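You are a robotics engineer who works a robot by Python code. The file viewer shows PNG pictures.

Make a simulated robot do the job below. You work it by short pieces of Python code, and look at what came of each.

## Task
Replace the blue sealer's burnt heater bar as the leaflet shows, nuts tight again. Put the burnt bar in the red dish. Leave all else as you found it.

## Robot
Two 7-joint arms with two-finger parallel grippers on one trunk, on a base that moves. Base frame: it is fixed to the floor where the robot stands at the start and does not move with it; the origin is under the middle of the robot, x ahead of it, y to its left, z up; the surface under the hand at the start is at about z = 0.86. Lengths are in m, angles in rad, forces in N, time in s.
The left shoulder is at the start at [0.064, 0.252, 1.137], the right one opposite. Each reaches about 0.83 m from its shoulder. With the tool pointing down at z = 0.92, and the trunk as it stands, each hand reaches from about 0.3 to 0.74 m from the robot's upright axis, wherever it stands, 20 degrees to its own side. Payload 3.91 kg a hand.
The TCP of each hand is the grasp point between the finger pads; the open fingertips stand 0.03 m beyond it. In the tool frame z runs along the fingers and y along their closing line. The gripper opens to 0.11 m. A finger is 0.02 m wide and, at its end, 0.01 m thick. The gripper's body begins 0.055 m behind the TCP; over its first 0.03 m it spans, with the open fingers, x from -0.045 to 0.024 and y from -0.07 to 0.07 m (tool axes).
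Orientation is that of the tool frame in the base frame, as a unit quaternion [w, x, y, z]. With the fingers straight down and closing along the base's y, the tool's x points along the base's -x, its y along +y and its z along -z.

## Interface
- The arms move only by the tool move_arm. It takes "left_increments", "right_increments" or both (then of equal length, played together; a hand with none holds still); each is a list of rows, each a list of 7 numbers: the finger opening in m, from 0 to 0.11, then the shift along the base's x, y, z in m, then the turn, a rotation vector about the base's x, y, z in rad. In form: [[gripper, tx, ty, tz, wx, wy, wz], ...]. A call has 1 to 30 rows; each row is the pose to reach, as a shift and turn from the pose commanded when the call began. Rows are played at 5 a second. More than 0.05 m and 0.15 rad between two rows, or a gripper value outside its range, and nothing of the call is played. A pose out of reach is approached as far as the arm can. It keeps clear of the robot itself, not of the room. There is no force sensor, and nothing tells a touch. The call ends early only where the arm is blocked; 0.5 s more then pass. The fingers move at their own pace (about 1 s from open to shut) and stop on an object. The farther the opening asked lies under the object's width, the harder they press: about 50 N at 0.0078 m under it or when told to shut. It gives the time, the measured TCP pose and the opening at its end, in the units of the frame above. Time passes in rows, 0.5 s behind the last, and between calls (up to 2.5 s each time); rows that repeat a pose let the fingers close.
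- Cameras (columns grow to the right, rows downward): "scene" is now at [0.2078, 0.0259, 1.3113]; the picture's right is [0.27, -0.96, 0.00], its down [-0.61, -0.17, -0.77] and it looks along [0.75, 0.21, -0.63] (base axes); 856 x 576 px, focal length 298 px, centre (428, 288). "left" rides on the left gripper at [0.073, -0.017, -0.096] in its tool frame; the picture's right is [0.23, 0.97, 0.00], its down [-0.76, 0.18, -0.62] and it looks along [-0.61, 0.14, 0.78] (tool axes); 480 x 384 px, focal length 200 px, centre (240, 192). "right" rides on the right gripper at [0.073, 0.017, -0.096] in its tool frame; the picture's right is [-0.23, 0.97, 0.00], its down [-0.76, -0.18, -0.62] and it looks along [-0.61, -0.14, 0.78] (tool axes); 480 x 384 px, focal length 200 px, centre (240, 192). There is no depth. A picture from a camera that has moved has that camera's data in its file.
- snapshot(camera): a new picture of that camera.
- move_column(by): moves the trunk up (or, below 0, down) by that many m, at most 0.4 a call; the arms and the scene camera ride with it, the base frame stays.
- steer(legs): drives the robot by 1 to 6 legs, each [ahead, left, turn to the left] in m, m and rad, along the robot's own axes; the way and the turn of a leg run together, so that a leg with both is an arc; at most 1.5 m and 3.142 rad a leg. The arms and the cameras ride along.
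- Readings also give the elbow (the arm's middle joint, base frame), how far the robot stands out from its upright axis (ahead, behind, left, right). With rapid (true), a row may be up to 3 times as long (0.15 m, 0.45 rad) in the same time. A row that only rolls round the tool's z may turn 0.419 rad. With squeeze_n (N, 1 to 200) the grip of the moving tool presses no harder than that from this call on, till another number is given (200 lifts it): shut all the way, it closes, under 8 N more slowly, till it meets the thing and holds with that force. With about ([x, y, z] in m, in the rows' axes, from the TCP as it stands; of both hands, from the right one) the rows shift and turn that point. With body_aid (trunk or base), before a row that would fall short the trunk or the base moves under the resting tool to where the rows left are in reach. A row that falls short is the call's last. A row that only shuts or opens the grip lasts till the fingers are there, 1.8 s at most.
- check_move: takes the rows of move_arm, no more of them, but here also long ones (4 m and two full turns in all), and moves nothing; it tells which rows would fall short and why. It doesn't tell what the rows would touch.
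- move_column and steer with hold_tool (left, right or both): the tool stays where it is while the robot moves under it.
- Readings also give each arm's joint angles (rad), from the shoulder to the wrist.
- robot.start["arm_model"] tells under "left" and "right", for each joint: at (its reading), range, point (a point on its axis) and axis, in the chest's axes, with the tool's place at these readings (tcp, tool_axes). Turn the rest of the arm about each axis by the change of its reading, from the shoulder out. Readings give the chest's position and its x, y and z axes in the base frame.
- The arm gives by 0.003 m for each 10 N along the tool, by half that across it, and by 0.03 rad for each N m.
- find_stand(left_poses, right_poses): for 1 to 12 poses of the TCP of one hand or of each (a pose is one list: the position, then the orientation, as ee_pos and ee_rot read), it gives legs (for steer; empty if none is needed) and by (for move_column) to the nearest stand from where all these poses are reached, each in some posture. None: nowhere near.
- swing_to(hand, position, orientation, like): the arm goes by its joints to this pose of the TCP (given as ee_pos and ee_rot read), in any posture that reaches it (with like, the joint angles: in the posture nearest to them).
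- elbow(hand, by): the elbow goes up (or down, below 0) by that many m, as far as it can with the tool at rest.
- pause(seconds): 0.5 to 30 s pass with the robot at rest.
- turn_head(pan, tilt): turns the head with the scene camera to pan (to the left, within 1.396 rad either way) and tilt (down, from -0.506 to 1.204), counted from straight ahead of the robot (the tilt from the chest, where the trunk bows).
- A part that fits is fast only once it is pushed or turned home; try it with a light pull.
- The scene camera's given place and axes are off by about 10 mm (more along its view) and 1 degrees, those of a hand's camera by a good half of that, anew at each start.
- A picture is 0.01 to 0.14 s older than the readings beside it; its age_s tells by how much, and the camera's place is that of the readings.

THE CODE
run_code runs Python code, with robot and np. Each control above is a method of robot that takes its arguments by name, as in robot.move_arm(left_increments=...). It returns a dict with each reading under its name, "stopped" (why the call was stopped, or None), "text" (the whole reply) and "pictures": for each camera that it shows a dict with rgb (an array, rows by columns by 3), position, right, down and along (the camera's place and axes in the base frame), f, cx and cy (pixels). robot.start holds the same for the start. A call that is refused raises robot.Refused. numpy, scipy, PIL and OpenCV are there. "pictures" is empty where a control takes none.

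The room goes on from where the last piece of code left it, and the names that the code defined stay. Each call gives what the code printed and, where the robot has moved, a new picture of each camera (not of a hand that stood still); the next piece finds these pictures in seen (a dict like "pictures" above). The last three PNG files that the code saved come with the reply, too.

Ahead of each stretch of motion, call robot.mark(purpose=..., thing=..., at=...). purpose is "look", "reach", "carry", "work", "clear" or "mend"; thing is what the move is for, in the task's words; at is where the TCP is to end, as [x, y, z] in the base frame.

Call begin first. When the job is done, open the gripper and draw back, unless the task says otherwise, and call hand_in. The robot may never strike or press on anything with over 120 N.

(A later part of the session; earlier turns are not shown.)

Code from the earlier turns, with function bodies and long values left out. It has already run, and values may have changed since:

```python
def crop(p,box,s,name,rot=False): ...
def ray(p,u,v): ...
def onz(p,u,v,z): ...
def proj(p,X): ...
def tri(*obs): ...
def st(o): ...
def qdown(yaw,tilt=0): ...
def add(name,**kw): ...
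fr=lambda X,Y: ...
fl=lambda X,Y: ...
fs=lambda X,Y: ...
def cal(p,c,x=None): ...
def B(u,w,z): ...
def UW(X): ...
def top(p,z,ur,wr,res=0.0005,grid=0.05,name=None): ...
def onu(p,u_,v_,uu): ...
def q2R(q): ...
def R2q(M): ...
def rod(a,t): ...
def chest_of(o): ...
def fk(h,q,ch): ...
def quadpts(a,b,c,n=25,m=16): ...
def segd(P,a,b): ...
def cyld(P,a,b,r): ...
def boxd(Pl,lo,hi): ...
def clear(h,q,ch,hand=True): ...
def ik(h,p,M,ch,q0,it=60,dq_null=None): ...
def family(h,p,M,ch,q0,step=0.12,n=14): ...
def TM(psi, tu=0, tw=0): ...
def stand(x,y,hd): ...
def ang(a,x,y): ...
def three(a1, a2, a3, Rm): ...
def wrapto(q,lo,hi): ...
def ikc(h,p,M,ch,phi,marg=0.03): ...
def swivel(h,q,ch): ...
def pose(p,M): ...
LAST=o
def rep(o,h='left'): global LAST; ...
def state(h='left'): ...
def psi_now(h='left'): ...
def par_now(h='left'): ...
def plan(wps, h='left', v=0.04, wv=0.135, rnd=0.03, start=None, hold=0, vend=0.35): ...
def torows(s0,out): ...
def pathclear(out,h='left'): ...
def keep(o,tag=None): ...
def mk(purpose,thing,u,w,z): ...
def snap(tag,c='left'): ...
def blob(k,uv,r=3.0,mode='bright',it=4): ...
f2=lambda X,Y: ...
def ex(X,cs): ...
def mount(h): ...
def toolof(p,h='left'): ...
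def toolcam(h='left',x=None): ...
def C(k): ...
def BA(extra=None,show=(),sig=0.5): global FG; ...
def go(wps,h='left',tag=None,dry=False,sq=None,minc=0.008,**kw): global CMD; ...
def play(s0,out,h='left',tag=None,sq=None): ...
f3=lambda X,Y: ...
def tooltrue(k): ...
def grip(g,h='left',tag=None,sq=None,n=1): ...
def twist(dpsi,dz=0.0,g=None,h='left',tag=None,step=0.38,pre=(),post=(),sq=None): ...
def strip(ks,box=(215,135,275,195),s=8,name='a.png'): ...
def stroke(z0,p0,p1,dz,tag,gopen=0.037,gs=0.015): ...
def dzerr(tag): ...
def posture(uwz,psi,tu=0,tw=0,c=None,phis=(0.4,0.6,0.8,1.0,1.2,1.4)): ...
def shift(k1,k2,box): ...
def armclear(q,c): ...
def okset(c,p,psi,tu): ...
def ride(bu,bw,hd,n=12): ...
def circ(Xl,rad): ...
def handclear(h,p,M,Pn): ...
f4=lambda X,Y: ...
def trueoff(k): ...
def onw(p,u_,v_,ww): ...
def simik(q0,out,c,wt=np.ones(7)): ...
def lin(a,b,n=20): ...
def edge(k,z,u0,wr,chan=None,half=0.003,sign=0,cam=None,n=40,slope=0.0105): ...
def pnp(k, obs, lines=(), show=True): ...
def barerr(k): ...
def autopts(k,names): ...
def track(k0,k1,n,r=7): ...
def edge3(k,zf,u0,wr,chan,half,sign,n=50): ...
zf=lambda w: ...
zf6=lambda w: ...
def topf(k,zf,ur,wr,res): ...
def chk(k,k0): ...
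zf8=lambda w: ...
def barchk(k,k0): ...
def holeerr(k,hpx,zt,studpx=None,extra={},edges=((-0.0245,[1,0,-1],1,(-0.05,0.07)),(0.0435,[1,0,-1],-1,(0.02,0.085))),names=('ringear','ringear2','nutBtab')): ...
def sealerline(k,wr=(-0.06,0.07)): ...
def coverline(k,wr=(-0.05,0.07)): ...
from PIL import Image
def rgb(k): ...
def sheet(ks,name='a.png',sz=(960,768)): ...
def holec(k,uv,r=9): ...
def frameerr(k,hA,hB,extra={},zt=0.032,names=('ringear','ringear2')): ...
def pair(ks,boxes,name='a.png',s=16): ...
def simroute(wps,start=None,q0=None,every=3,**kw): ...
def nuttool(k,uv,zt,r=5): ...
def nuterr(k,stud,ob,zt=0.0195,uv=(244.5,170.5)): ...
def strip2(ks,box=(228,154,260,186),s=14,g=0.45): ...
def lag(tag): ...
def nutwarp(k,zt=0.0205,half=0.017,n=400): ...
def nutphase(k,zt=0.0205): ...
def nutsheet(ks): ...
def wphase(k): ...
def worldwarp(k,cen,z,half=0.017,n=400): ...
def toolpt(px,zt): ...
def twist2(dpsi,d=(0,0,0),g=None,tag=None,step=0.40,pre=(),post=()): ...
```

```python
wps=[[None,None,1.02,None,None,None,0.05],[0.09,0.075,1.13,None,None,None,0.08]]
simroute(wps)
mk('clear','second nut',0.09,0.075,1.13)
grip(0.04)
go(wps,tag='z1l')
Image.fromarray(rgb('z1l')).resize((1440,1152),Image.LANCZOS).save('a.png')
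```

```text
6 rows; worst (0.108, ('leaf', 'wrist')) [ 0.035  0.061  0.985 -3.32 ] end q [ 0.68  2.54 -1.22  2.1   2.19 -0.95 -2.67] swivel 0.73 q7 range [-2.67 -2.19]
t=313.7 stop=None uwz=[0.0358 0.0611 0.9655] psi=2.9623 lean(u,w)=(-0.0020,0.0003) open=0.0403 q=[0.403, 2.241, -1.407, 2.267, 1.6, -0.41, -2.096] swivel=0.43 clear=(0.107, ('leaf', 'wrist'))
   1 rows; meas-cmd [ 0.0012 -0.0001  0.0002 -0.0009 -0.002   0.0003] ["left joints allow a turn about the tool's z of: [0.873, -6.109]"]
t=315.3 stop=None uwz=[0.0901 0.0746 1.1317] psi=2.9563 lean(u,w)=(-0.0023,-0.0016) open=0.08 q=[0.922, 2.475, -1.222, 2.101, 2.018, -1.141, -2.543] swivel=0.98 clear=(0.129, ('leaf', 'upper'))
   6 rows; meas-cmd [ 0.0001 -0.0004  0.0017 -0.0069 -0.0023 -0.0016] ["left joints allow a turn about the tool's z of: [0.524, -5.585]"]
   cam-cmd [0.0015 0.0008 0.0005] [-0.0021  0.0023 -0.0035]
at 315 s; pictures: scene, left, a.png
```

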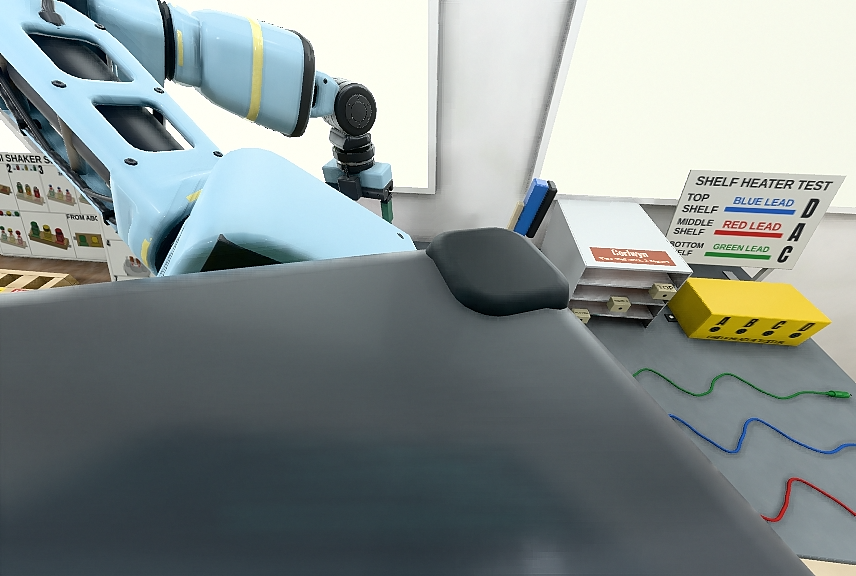

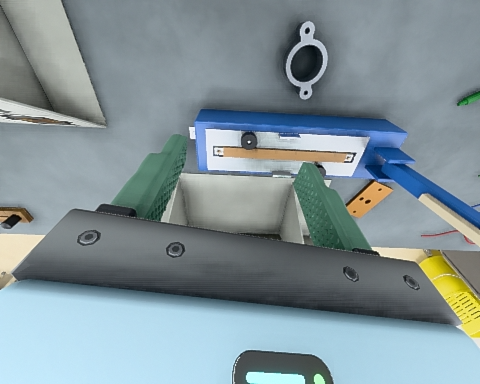

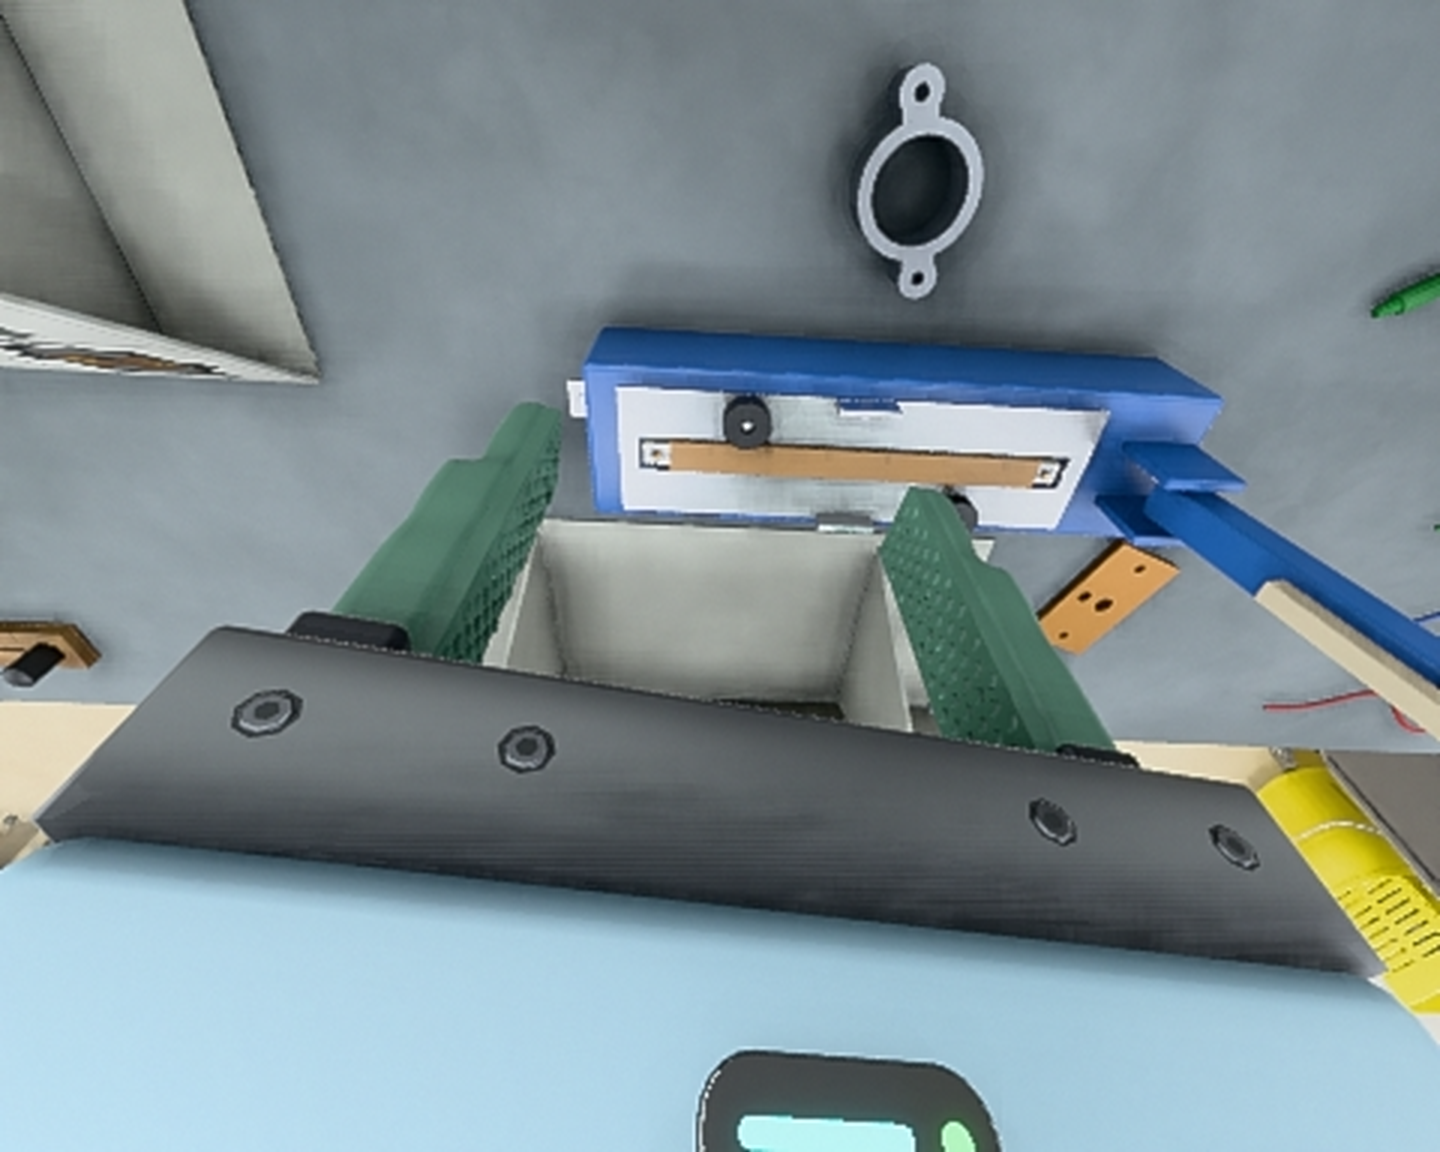

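```python
p=snap('z1r','right')
Image.fromarray(rgb('sc')).resize((1712,1152),Image.LANCZOS).save('a.png')
sheet(['z1r','k3l','l4','r4'],'b.png')
print(LAST['right_ee_pos'],LAST['right_opening'])
```

```text
[0.3133, -0.3931, 1.2809] 0.1099
at 315 s; pictures: a.png, b.png
```

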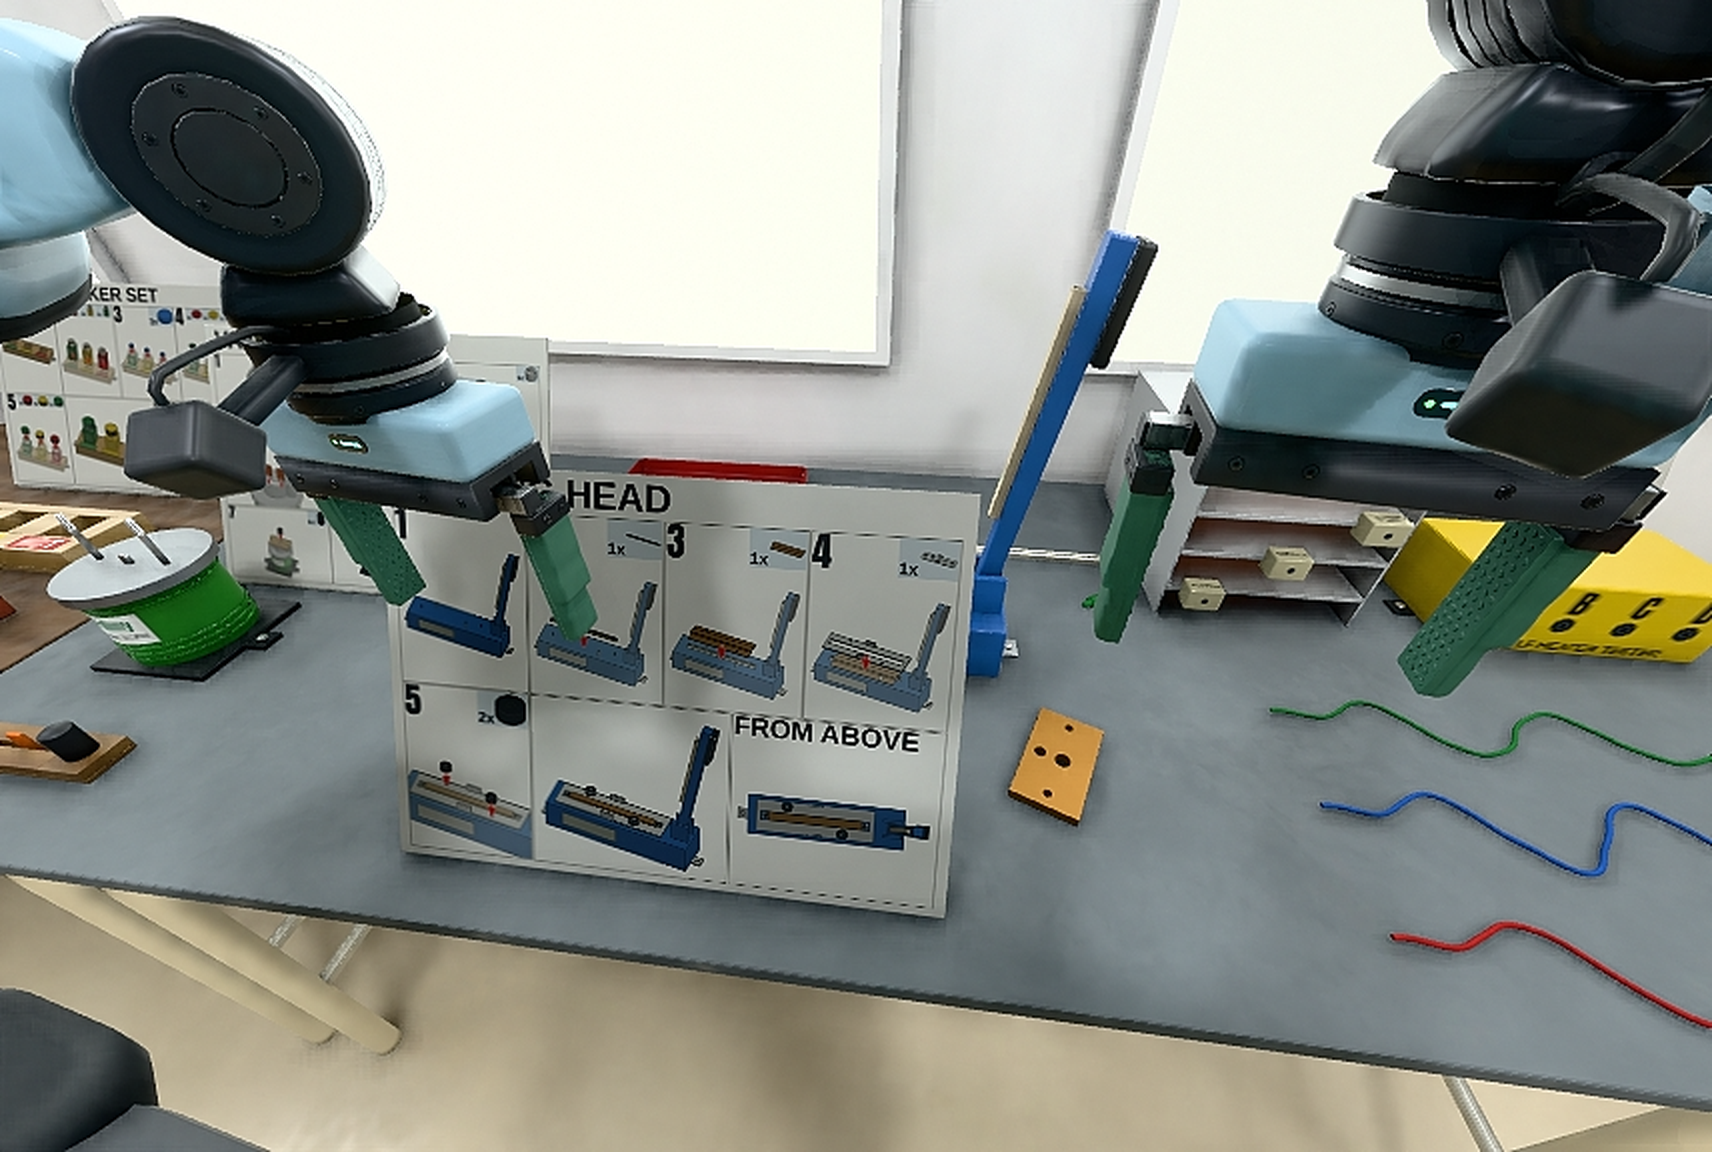

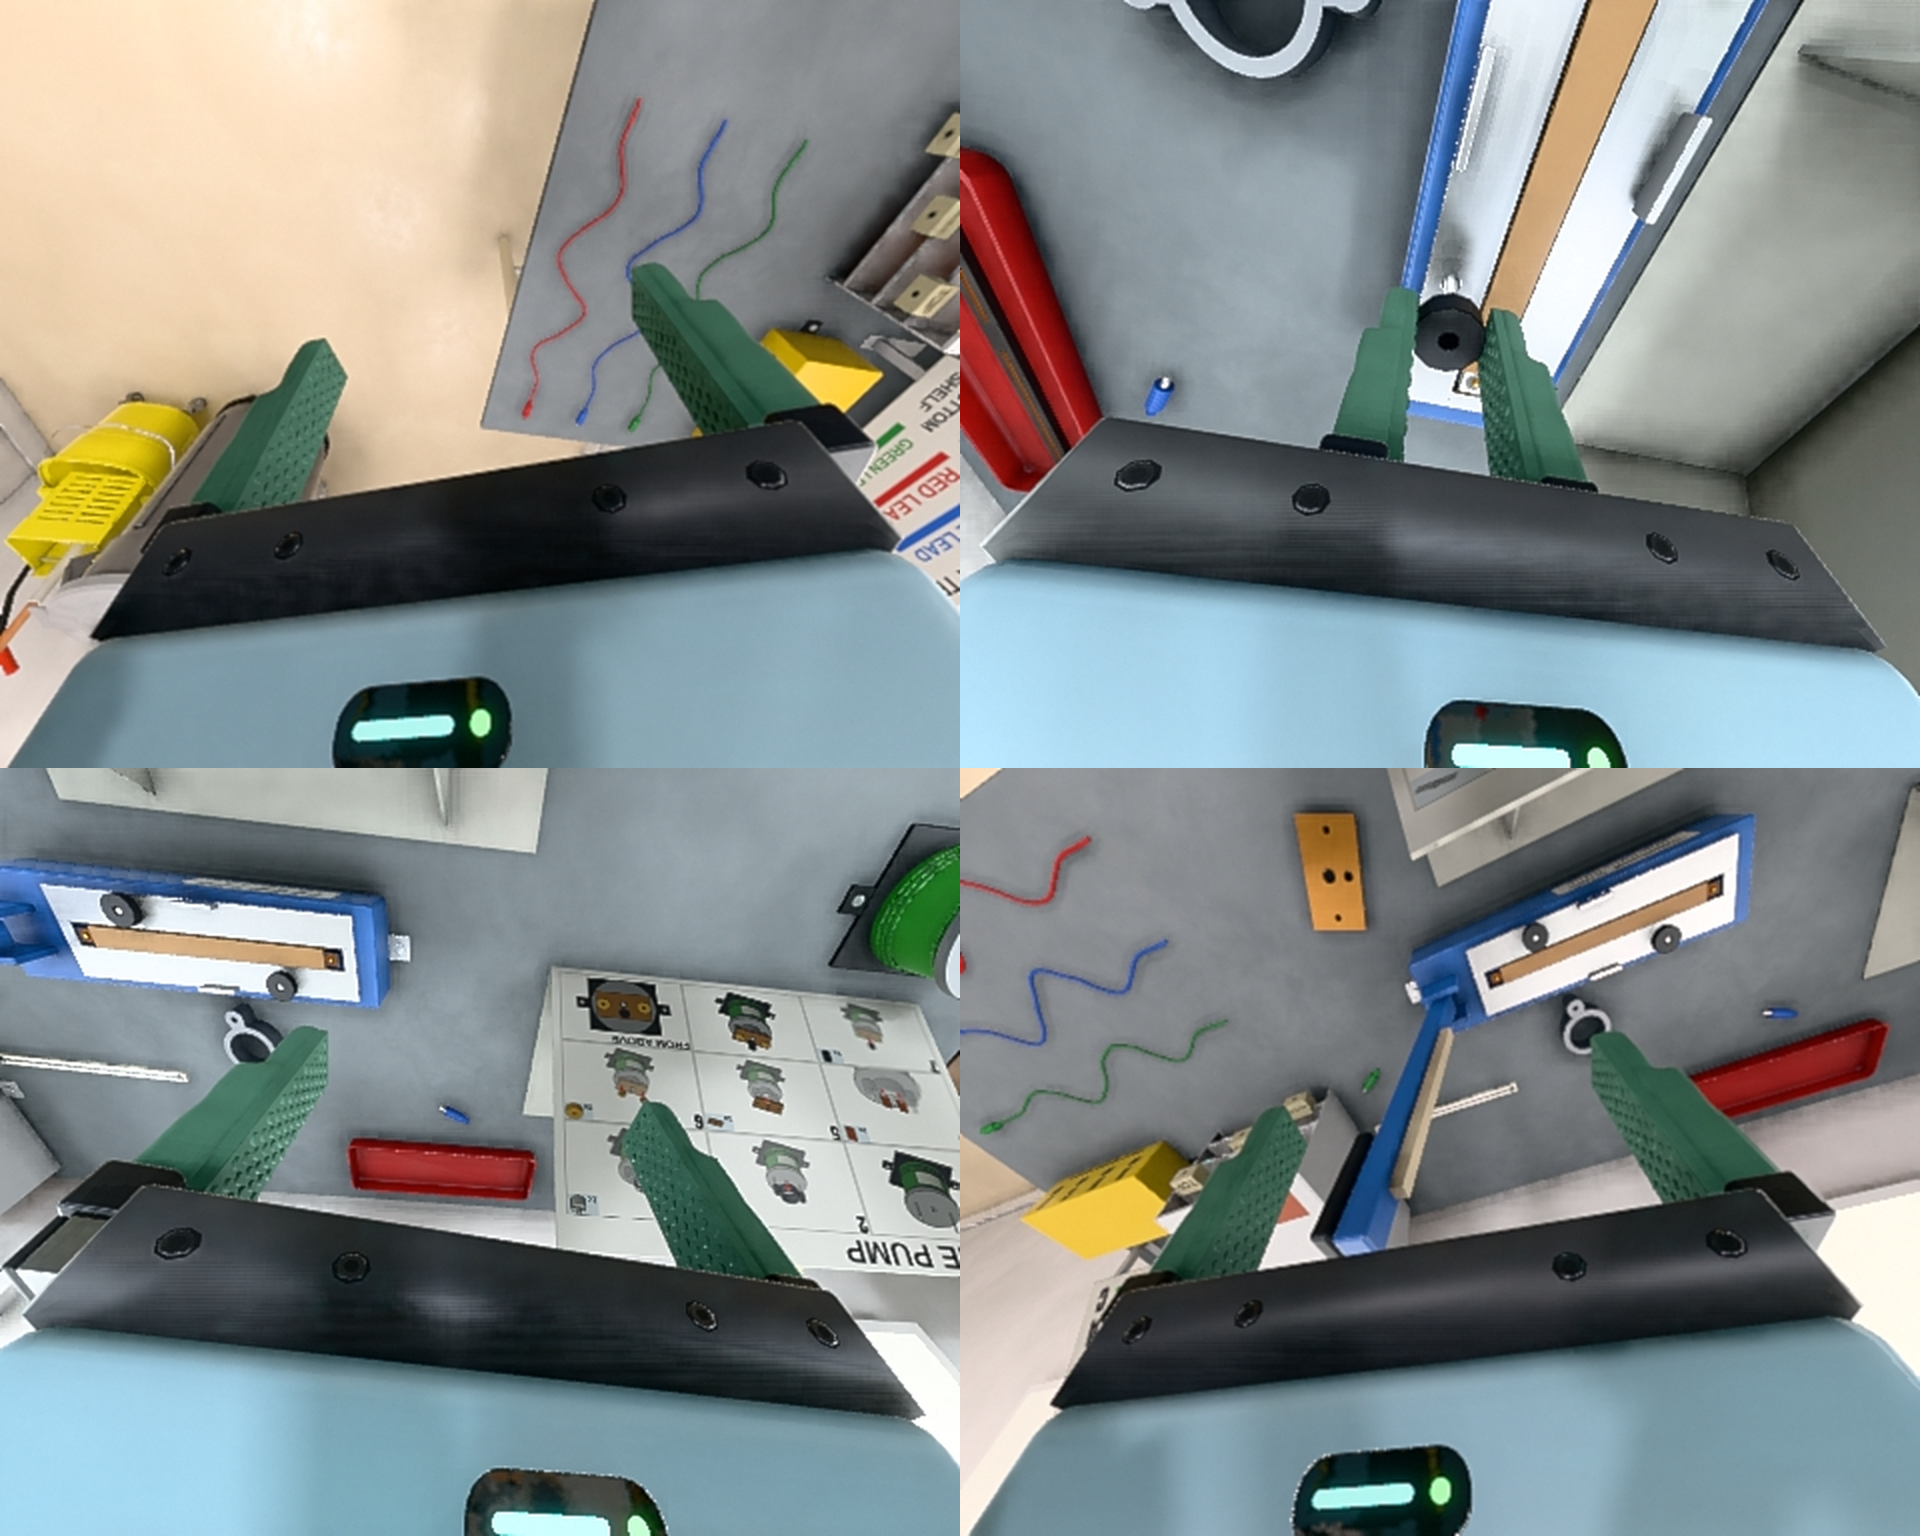

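Request:
hand_in()

```text
Handed in.
```

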